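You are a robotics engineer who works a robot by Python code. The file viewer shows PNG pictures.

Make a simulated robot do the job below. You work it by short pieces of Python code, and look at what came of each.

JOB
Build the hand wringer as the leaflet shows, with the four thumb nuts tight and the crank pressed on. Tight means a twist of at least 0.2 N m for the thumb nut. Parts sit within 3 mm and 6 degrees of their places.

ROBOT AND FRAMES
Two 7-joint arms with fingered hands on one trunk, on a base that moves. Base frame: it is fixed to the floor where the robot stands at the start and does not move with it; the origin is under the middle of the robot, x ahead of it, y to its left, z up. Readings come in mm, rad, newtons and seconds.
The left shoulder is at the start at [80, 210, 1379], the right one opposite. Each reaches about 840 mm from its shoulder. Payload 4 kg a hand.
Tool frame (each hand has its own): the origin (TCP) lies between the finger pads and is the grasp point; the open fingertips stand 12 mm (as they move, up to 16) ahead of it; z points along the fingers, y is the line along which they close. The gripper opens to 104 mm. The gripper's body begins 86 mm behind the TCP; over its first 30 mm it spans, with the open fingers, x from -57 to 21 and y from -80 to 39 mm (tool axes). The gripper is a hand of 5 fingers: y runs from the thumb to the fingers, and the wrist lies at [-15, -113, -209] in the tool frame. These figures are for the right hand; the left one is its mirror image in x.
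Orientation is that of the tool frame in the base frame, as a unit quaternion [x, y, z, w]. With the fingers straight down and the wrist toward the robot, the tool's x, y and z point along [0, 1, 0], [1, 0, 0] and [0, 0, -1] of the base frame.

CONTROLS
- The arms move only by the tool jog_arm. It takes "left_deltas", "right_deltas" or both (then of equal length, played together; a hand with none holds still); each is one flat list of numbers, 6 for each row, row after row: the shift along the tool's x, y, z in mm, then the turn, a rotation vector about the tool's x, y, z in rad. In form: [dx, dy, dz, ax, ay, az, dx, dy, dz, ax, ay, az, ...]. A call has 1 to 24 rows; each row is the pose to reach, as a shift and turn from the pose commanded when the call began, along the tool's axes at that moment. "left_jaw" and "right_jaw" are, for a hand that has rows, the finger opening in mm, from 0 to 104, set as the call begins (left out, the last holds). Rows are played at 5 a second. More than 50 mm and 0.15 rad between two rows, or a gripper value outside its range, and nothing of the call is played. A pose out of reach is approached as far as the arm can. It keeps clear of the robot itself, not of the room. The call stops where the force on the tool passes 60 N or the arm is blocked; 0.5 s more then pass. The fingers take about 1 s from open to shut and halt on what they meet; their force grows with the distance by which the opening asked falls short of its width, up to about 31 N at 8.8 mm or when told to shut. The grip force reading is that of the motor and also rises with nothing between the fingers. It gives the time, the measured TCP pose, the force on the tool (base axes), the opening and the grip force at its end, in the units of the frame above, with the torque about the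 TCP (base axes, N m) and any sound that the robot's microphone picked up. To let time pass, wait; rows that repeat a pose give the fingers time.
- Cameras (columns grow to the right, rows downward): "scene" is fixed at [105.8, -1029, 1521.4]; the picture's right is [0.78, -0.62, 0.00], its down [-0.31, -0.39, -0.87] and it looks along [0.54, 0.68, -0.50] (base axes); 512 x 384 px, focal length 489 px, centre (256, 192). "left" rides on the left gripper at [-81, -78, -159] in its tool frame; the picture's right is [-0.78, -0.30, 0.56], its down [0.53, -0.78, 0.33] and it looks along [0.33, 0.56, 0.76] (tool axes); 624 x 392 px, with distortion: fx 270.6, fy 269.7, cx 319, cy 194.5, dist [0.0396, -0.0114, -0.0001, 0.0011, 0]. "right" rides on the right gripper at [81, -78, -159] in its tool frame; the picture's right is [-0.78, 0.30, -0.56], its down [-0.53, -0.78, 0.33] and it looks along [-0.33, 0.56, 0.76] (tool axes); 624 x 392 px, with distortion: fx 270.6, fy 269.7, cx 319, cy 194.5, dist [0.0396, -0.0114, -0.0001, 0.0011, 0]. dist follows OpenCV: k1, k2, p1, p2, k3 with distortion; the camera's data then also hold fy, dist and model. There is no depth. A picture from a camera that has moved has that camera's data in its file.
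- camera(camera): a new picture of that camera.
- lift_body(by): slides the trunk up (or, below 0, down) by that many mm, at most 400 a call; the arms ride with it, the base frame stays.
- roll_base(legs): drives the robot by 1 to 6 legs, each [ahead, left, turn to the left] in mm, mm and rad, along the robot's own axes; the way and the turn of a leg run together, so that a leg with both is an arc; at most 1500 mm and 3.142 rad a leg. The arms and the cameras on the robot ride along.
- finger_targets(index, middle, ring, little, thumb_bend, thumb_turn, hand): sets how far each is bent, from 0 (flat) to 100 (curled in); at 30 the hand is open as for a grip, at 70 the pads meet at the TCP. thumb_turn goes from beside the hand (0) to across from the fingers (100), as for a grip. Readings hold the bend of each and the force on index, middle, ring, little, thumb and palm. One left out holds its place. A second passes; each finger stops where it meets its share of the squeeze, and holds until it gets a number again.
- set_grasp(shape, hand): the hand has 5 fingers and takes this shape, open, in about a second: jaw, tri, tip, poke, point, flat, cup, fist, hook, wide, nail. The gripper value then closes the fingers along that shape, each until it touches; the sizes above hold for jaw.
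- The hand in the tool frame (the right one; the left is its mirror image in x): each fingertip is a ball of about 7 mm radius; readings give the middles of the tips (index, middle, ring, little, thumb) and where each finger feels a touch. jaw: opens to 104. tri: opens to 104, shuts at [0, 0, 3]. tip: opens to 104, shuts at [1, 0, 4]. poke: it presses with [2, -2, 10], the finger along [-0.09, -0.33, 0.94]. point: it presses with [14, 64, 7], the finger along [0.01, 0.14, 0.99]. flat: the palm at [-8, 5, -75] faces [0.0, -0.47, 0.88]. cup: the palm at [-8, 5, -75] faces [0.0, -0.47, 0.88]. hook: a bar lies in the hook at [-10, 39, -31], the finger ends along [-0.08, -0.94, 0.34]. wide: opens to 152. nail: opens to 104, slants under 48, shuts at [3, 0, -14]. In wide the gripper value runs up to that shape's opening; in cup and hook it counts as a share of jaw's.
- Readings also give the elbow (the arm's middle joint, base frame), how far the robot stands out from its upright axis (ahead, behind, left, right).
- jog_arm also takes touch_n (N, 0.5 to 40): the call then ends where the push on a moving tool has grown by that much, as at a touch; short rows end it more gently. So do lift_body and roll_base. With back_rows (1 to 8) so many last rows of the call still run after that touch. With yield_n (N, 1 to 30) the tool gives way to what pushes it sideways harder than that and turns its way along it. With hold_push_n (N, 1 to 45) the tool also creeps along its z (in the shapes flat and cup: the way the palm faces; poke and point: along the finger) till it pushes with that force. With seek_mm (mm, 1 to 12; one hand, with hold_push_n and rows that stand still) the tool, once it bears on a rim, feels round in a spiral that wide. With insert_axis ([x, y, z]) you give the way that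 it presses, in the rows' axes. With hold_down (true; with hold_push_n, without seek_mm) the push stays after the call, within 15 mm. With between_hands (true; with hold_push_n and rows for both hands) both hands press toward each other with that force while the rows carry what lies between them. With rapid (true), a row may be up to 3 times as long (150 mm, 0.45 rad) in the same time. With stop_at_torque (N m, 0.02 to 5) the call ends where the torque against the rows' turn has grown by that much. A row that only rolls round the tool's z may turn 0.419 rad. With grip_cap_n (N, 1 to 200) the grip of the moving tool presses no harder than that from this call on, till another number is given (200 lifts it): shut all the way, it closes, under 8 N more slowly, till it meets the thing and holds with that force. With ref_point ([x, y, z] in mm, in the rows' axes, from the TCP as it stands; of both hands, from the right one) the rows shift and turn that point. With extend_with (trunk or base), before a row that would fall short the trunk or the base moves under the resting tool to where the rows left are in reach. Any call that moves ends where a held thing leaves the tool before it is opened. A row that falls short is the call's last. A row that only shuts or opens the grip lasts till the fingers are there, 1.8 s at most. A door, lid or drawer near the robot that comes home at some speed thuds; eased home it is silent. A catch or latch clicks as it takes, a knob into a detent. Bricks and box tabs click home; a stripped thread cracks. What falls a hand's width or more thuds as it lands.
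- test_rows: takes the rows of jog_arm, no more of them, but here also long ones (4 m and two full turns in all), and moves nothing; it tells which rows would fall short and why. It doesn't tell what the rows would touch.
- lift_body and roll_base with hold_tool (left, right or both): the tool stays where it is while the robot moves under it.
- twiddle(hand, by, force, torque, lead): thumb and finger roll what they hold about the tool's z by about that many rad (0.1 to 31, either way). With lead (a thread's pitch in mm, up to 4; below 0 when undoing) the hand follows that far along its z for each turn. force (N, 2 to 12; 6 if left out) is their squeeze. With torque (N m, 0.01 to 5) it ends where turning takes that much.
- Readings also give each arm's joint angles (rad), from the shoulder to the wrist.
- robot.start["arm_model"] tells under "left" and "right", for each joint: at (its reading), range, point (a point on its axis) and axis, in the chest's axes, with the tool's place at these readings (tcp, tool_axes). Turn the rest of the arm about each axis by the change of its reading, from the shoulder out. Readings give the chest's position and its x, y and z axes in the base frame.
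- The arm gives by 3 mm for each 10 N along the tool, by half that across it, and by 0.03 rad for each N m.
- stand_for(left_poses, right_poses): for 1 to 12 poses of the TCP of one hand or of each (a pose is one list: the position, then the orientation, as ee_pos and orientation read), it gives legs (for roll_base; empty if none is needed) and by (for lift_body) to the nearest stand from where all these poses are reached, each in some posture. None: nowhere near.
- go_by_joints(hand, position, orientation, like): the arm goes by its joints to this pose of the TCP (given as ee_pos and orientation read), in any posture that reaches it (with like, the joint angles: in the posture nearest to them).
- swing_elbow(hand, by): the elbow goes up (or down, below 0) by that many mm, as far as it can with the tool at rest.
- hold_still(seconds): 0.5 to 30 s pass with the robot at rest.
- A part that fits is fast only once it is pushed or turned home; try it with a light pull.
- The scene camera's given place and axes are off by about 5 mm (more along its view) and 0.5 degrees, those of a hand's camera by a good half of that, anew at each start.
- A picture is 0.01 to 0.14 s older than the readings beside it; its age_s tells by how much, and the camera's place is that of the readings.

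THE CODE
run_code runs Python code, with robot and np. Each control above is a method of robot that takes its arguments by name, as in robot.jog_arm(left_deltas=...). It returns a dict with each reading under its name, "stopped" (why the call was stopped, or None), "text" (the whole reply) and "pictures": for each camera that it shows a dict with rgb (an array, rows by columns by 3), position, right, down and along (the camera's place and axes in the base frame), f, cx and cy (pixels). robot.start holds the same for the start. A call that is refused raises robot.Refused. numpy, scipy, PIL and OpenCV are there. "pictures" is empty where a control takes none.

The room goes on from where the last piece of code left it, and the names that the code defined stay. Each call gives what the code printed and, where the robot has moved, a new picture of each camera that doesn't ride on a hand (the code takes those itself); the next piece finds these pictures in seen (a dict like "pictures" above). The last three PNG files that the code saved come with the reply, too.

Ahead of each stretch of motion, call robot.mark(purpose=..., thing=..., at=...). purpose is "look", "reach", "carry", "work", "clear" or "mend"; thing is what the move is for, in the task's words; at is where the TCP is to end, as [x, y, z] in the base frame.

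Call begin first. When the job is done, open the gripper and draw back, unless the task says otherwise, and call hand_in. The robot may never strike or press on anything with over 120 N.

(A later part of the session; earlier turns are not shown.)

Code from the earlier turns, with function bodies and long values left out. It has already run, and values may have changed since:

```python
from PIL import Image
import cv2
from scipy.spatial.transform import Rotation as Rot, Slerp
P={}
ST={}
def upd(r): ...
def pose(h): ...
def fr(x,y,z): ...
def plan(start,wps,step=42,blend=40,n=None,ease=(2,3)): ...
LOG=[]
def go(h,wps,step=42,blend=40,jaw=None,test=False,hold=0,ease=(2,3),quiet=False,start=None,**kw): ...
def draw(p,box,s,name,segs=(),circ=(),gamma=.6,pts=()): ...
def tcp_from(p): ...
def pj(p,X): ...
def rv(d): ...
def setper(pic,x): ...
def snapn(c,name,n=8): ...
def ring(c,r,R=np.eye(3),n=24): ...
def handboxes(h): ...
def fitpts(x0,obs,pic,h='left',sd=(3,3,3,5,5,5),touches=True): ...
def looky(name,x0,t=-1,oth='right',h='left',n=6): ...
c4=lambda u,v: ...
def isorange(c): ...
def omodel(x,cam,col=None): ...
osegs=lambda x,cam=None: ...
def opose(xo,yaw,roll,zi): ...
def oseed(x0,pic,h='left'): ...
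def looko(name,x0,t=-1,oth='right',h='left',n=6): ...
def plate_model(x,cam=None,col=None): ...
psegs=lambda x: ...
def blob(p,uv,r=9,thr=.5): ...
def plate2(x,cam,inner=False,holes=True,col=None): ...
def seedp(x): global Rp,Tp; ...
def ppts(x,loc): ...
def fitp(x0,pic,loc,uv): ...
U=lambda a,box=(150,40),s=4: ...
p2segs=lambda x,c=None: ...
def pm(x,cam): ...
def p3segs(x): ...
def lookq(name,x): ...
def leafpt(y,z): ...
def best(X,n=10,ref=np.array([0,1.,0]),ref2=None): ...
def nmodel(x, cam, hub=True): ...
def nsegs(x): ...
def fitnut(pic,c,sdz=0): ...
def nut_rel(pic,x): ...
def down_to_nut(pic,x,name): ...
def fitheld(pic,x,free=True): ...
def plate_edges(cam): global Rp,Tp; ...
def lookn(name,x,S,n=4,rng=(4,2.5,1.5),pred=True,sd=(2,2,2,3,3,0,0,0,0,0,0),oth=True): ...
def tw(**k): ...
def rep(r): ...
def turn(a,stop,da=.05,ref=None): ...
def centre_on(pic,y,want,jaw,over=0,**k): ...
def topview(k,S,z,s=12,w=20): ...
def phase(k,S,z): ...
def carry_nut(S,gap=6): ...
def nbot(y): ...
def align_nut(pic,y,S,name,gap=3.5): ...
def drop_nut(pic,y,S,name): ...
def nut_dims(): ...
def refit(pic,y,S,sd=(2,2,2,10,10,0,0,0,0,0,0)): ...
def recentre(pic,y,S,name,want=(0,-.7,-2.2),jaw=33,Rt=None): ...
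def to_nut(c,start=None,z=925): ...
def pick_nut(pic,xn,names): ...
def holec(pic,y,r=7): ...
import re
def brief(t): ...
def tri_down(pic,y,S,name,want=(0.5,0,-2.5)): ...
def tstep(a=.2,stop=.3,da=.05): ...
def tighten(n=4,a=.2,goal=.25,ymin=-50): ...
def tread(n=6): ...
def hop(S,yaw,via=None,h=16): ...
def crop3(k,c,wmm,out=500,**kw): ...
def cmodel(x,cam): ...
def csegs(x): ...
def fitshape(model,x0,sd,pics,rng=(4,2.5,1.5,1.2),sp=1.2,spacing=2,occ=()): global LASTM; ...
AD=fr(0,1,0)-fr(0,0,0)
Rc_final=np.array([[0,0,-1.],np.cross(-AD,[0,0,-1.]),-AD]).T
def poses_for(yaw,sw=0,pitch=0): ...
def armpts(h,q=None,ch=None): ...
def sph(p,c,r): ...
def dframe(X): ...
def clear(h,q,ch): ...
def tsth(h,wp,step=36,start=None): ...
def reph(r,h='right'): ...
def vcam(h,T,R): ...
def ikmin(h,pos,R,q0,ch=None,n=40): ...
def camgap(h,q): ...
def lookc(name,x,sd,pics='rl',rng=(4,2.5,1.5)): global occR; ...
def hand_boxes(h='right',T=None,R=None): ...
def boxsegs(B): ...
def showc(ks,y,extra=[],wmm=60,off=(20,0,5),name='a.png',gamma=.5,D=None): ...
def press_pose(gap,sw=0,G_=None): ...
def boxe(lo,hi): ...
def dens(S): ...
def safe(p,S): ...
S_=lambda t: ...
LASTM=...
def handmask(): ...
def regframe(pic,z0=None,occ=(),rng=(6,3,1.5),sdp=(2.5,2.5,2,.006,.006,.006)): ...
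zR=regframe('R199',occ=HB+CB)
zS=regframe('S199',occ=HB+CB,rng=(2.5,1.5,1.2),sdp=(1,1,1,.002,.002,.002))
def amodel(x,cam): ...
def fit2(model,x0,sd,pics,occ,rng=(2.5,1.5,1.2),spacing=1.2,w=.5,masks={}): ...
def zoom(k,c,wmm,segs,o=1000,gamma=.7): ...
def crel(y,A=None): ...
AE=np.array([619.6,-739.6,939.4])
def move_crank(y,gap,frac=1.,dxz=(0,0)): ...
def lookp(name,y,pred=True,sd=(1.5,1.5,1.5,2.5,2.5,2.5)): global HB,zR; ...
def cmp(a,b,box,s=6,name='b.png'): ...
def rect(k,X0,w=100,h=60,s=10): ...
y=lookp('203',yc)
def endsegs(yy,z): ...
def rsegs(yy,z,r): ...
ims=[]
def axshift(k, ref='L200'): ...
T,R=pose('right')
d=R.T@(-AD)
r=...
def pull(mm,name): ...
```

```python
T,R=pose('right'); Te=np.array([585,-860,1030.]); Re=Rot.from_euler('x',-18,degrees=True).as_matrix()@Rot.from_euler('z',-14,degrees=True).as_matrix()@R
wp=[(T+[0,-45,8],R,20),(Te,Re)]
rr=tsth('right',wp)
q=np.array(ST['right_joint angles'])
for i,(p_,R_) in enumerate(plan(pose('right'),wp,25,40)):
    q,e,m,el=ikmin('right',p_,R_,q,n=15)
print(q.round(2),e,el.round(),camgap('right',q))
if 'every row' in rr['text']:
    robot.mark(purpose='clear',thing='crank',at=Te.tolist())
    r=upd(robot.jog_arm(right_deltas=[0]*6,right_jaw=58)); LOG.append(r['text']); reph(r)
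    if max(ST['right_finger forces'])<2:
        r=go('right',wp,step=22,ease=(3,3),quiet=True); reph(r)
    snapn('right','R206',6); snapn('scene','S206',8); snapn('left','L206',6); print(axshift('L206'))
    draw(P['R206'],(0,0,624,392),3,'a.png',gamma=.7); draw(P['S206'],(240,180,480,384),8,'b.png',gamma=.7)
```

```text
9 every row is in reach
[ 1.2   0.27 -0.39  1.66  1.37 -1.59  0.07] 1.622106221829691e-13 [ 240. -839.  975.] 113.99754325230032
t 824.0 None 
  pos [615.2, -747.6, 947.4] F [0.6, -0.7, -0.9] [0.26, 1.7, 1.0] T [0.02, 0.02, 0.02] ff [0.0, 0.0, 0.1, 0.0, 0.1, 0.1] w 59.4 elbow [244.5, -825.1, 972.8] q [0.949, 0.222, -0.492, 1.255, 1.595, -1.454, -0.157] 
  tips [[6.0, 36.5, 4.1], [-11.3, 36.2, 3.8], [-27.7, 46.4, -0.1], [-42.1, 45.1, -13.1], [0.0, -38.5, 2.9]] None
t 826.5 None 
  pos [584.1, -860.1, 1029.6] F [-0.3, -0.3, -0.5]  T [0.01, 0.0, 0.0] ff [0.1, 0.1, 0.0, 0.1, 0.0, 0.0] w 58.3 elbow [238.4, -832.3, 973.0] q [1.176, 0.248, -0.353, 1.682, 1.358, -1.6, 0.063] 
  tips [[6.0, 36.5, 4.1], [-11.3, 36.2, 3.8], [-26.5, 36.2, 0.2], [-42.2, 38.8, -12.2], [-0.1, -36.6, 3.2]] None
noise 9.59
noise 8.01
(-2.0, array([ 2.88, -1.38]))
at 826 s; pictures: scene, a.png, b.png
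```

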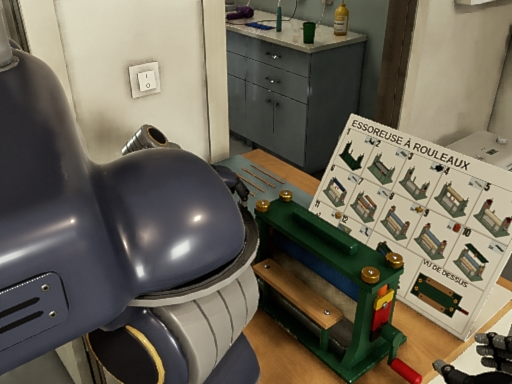

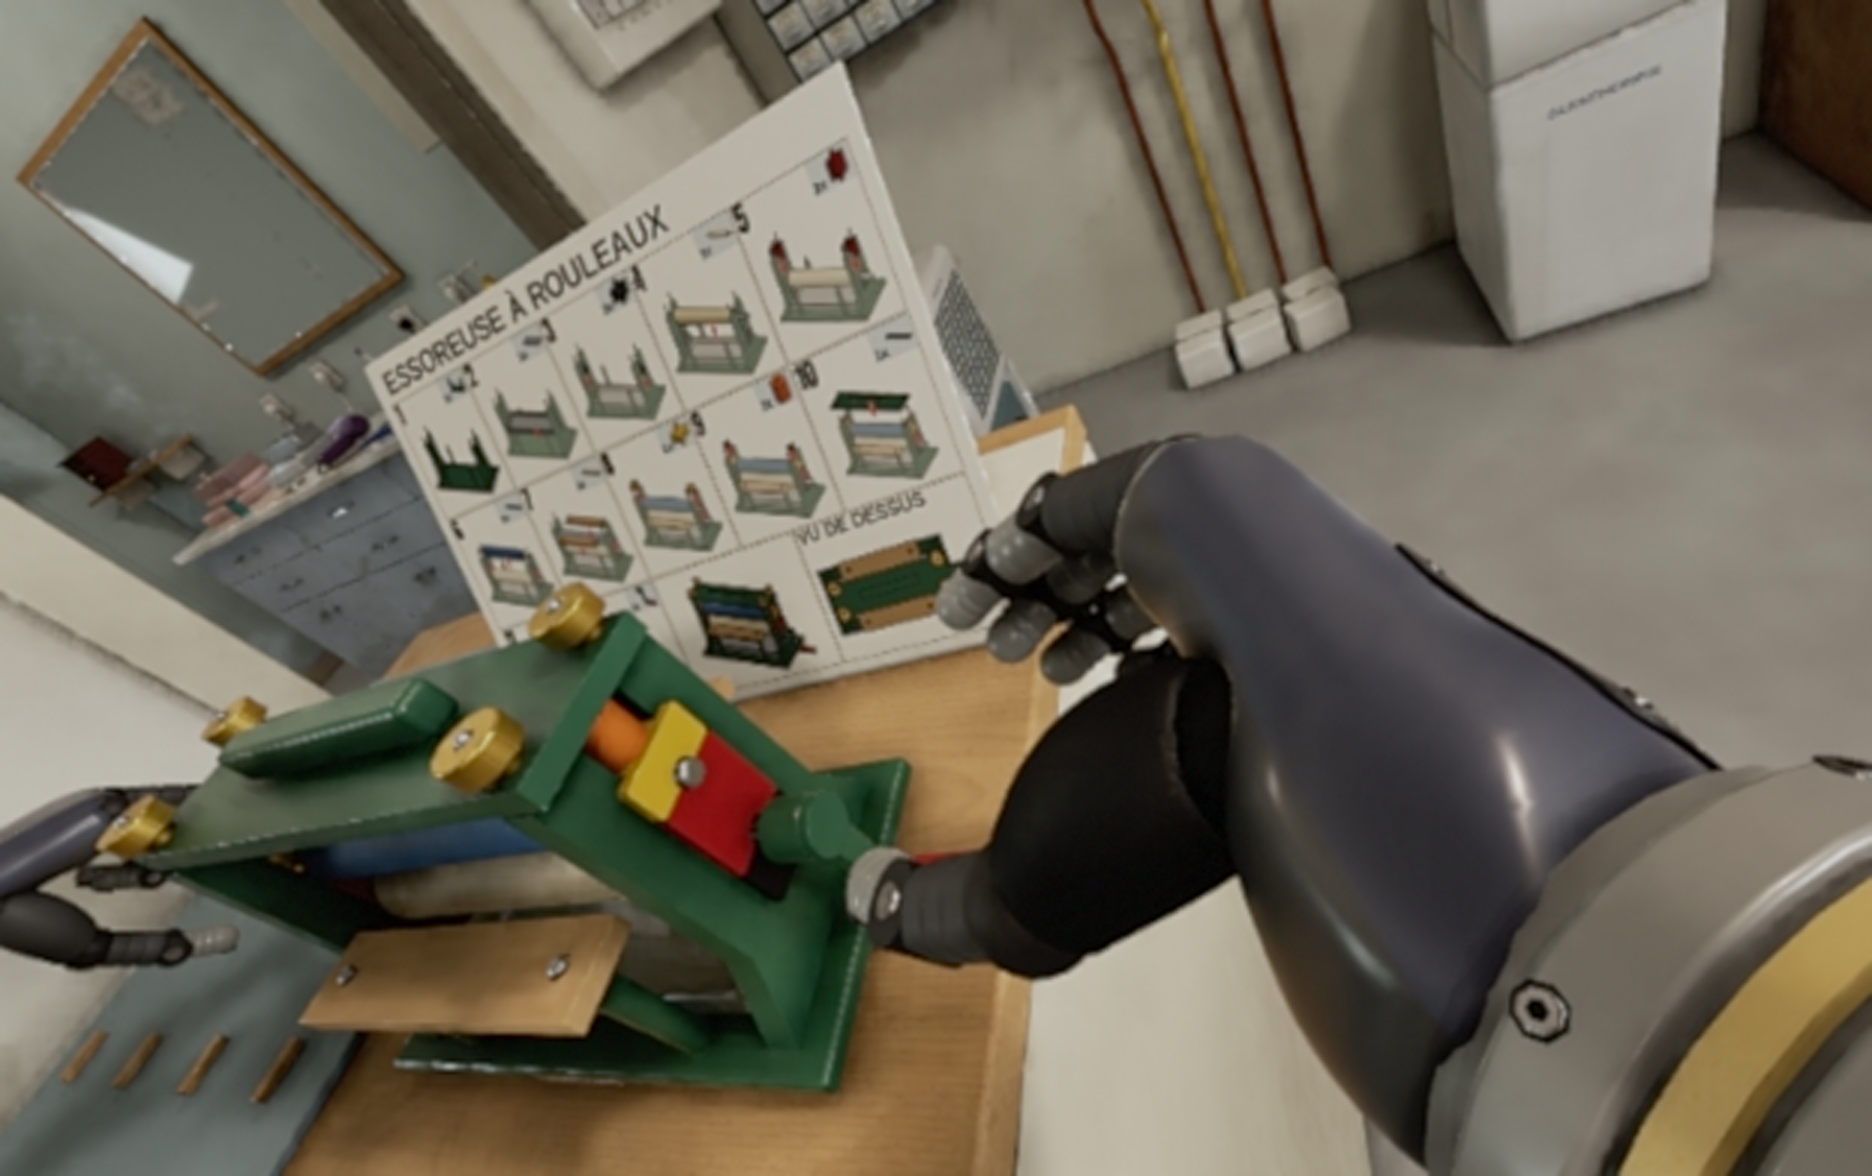

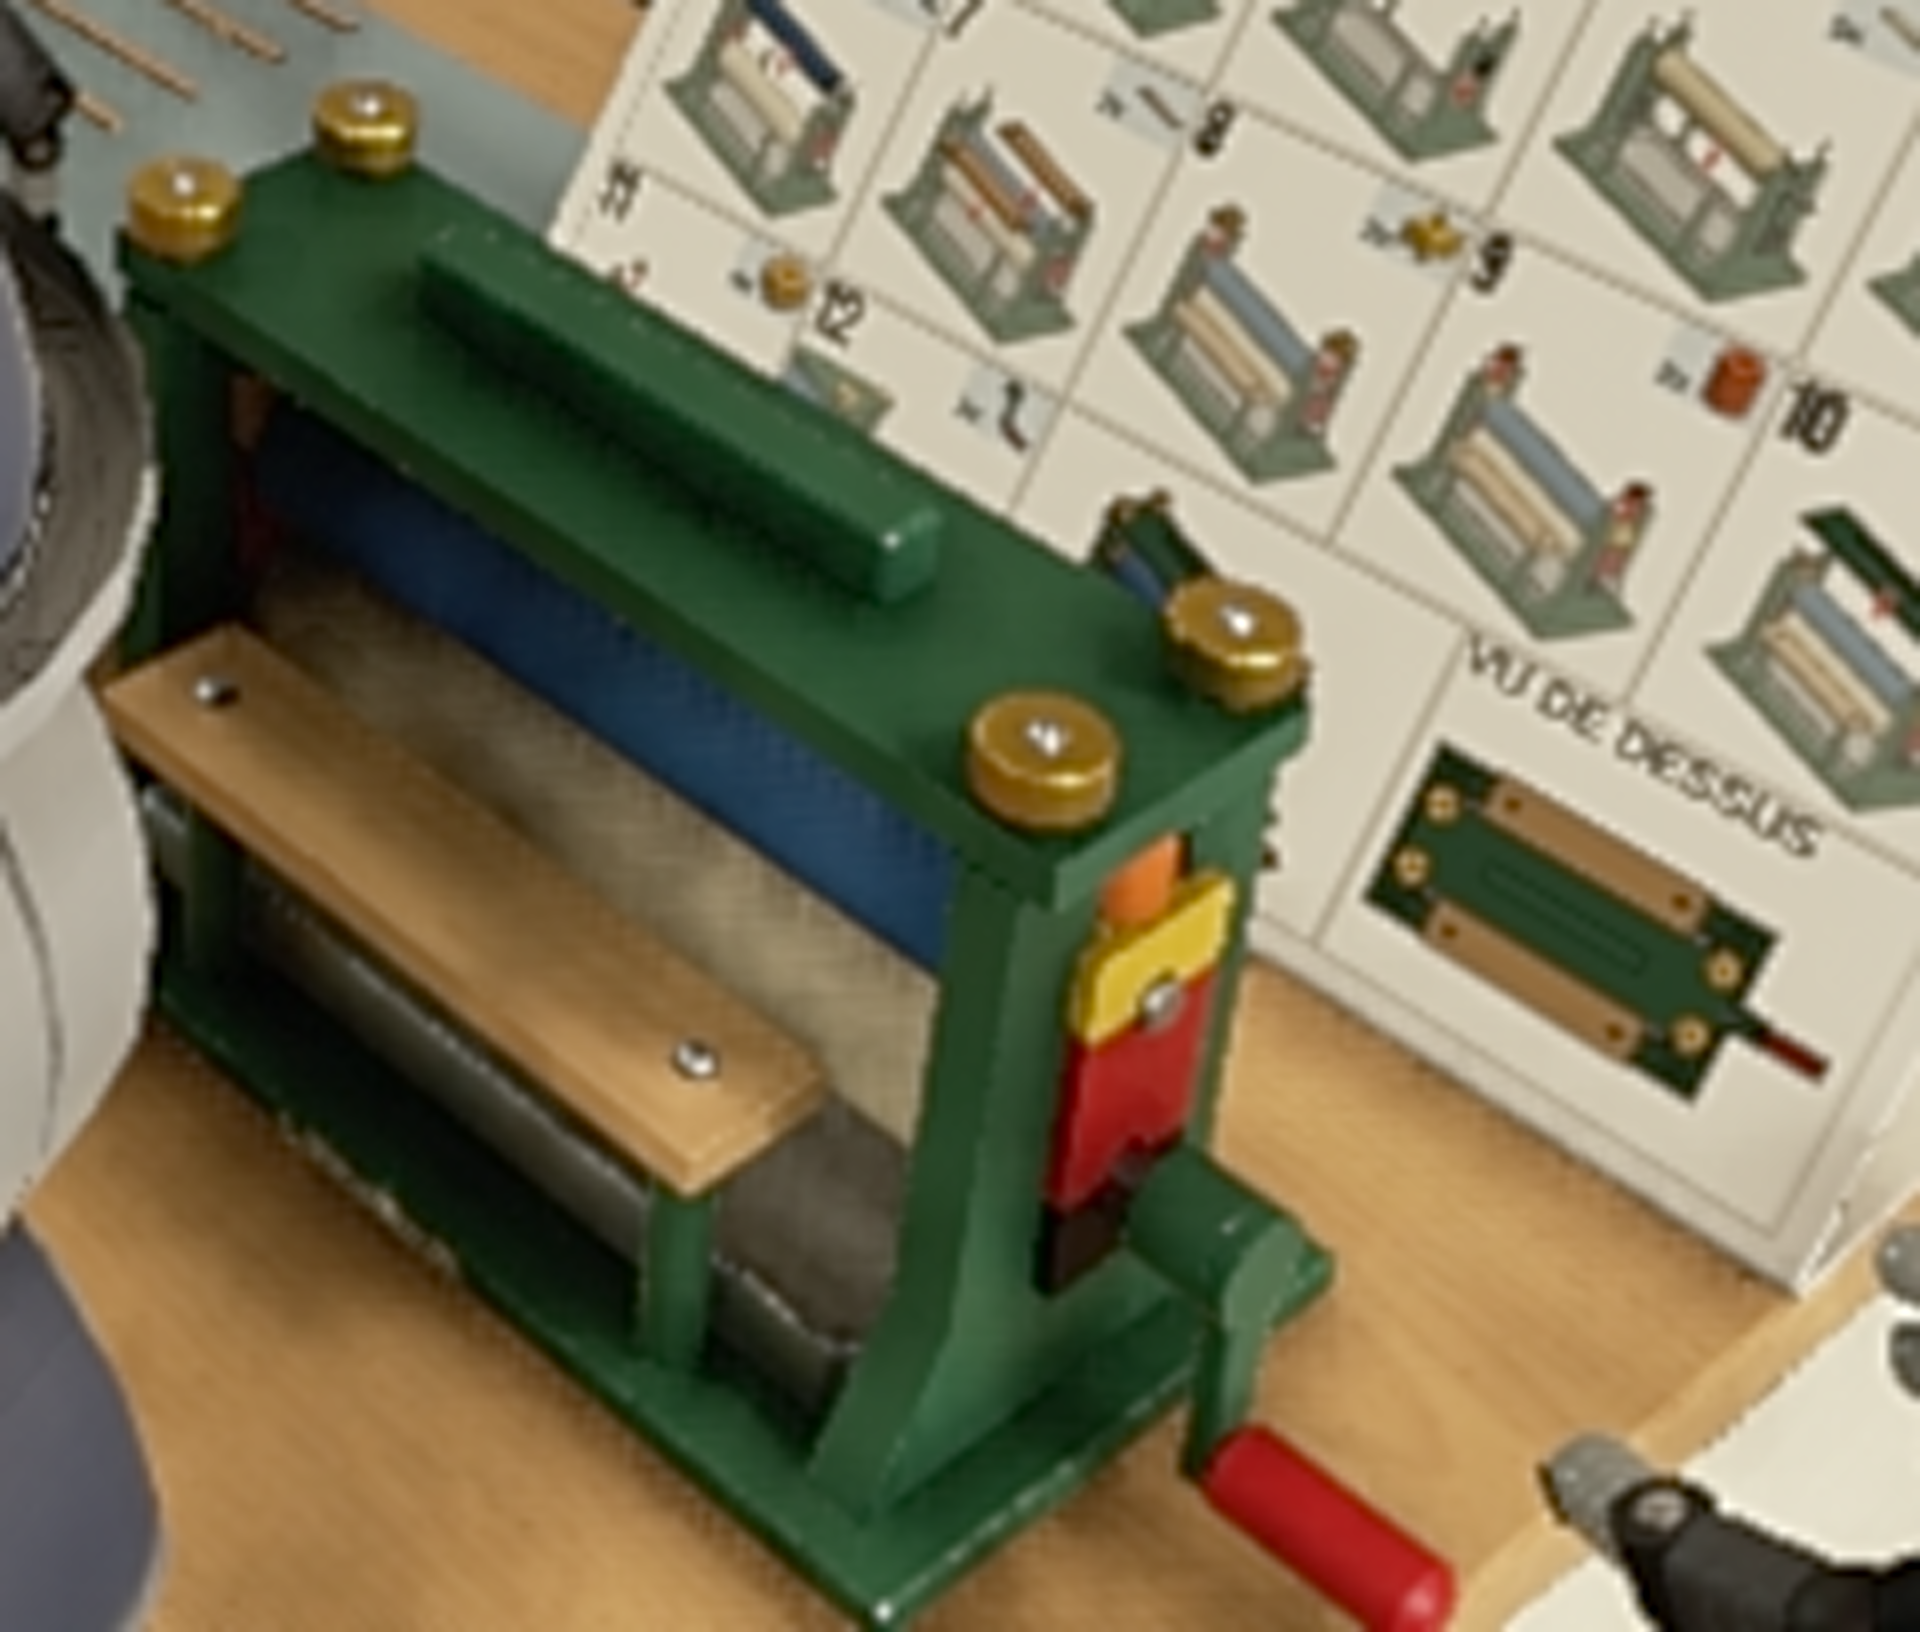

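```python
Tr,Rr=tcp_from(P['R206']); HB=hand_boxes('right',Tr,Rr)
x0=y.copy(); x0[:3]=AE-AD*7.5; x0[3:6]=np.degrees(Rot.from_matrix(Rc_final).as_rotvec())
regframe('R206',z0=zR,occ=HB+cmodel(x0,P['R206']['position'])[1],rng=(6,4,2.5,1.5)); setper('S206',zS)
yf=fit2(cmodel,x0,np.r_[1.5,2,1.5,3,3,3,np.zeros(9)],['R206','S206'],{'R206':HB,'S206':[]},rng=(3,2,1.5,1.2)); crel(yf)
Rf_=np.array([np.cross(AD,[0,0,1.]),AD,[0,0,1.]]).T; o=fr(0,0,0)
print('hub top in frame',(Rf_.T@(yf[:3]-o)).round(1),'handle end',(Rf_.T@(yf[:3]+rv(yf[3:6])@np.array([52.7,0,49.6])-o)).round(1))
Image.fromarray(np.hstack([zoom(k,yf[:3]+rv(yf[3:6])@np.array([20,0,5.]),60,csegs(yf),gamma=.6) for k in('R206','S206')])).save('a.png')
draw(P['L206'],(0,0,624,392),3,'b.png',gamma=.6)
# leaflet's finished view and the whole sheet, rectified
Xc=np.array([841.5,-578,979.5]); best=rect('R206',Xc,w=440,h=300,s=4); Image.fromarray(best).save('c.png')
```

```text
R206 [-0.7536, -0.28, 0.6692, -0.0045, -0.0026, 0.0023] 222 mad 0.19
fit [619.18, -747.25, 939.69, 69.67, 68.19, -69.92] sd [0.36, 0.37, 0.43, 0.94, 0.72, 0.61] {'R206': 92, 'S206': 115}
face-axle (x,along,z) [-0.13 17.35  0.05] top [-0.38 -7.65  0.29] rot err [-0.6 -0.4 -0.6]
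hub top in frame [  -0.3 -173.3  939.7] handle end [  -0.5 -223.4  887.5]
at 826 s; pictures: a.png, b.png, c.png
```

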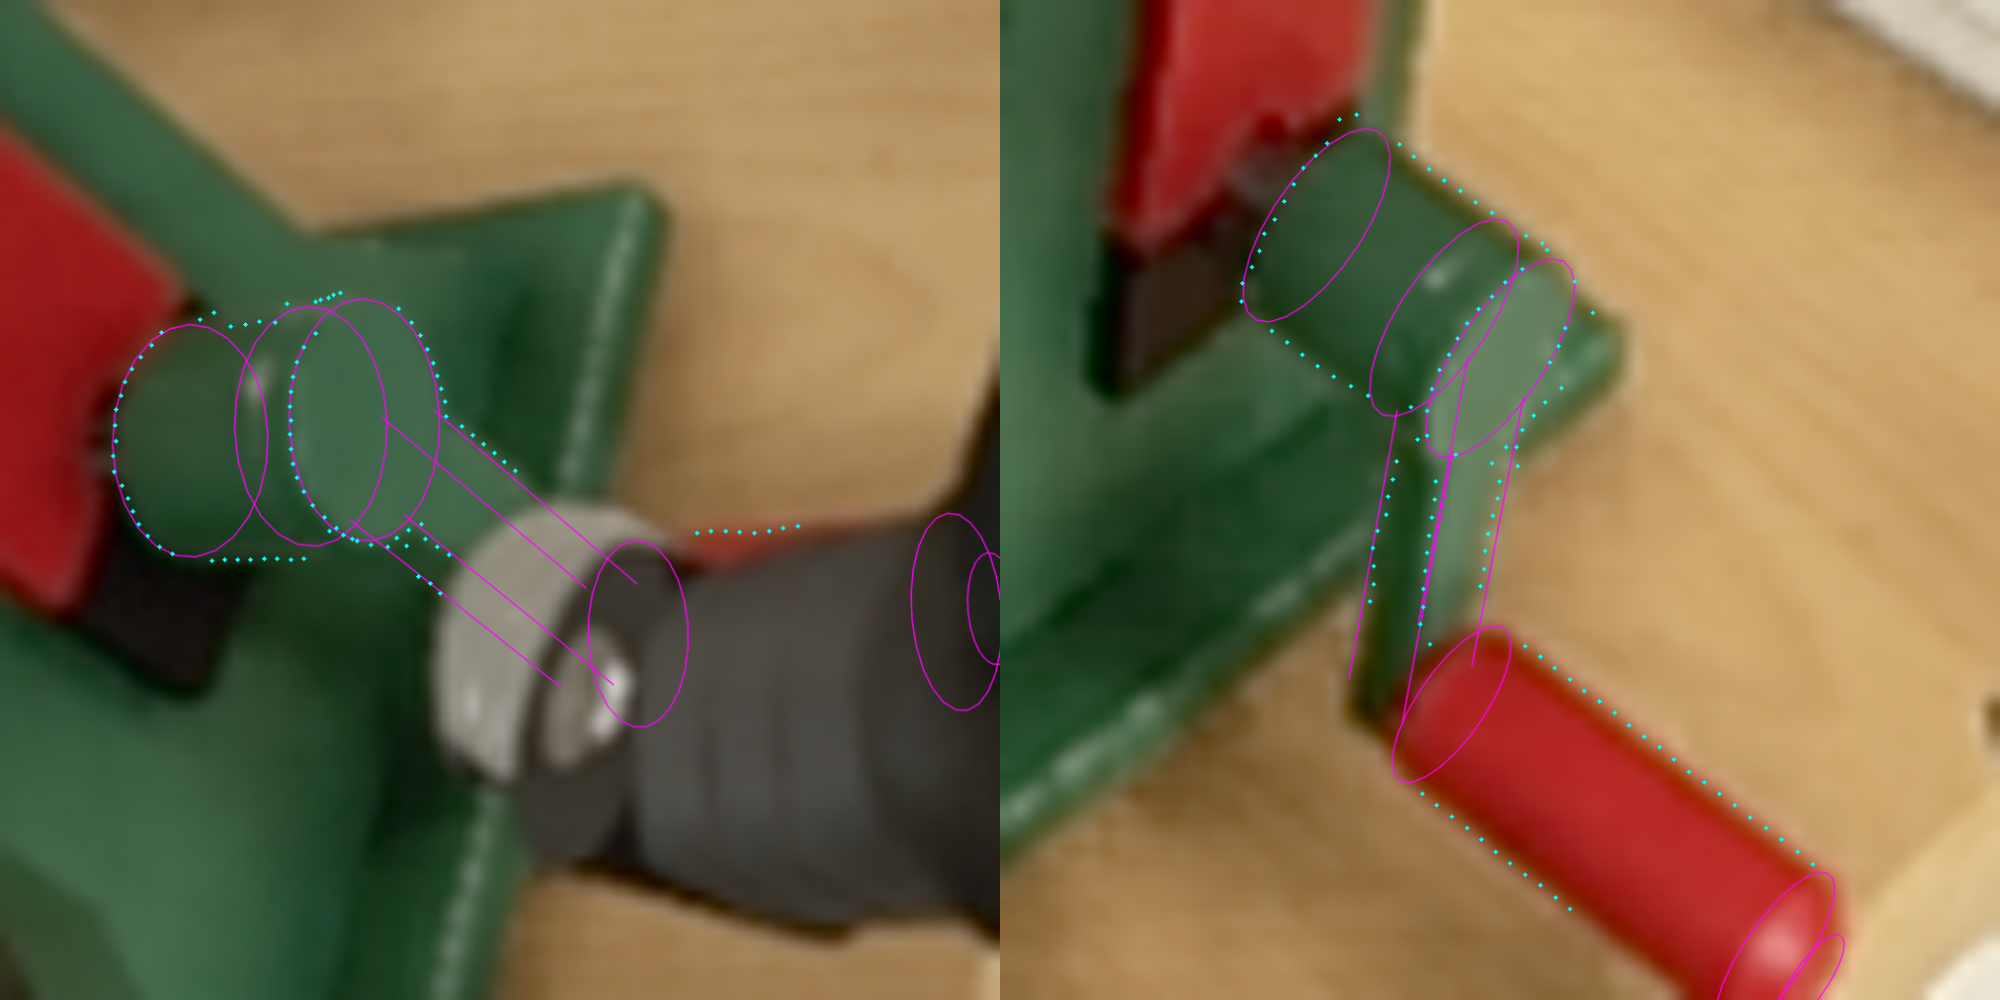

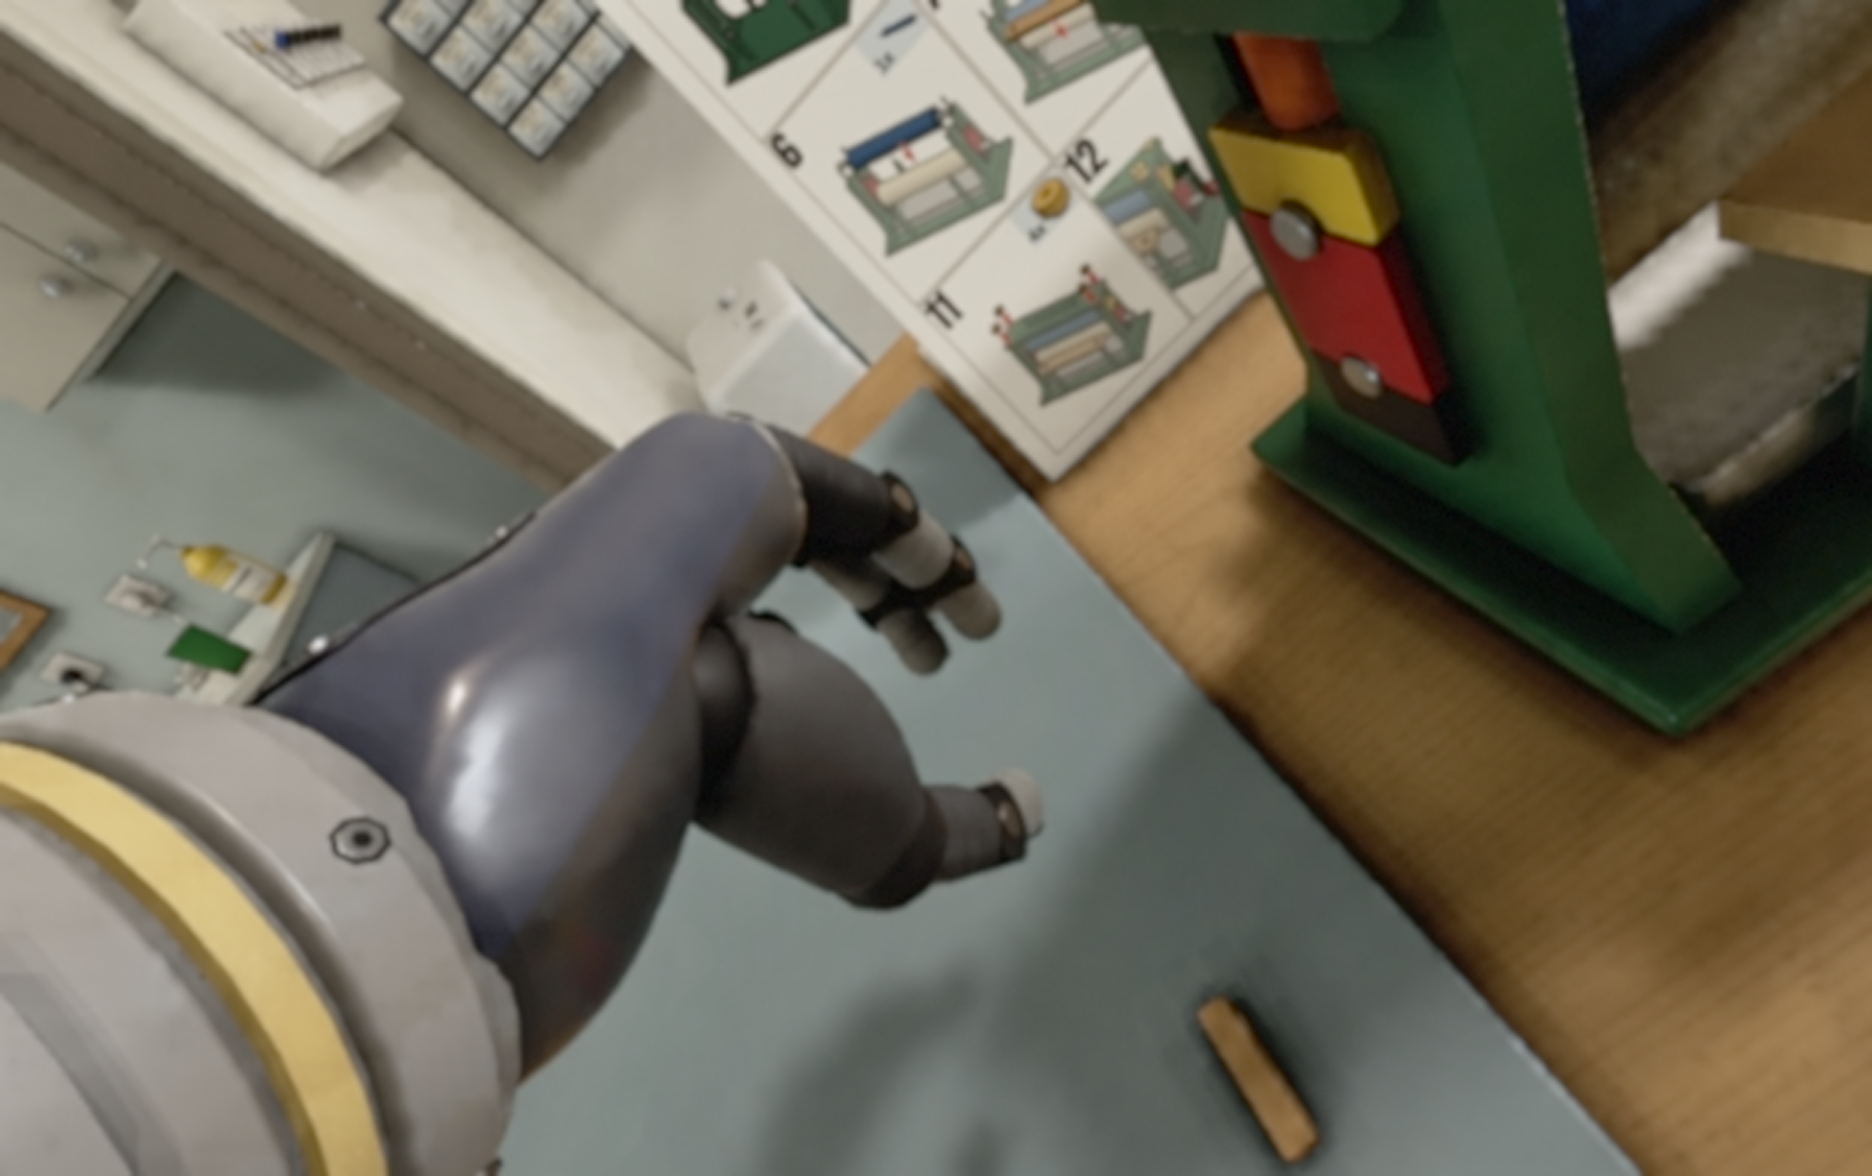

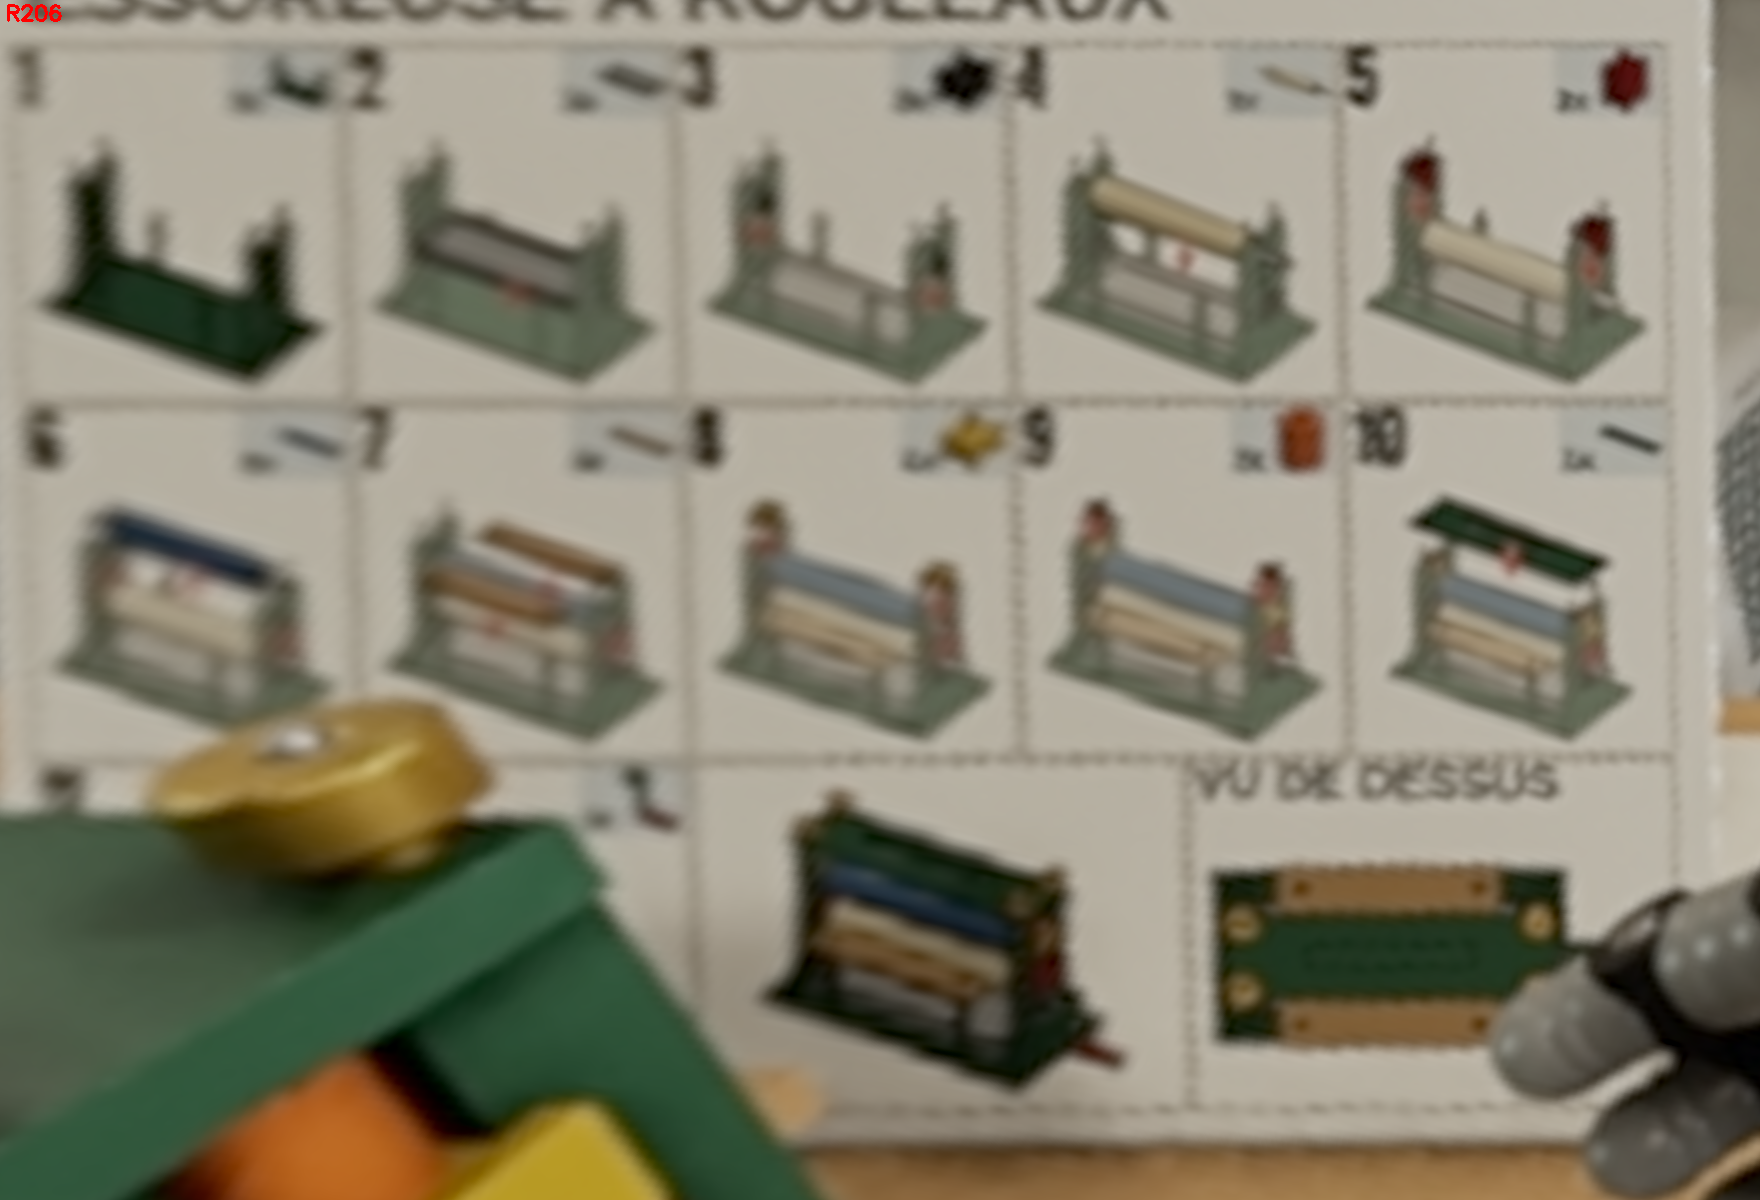

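Request:
hand_in()

```text
Handed in.
```

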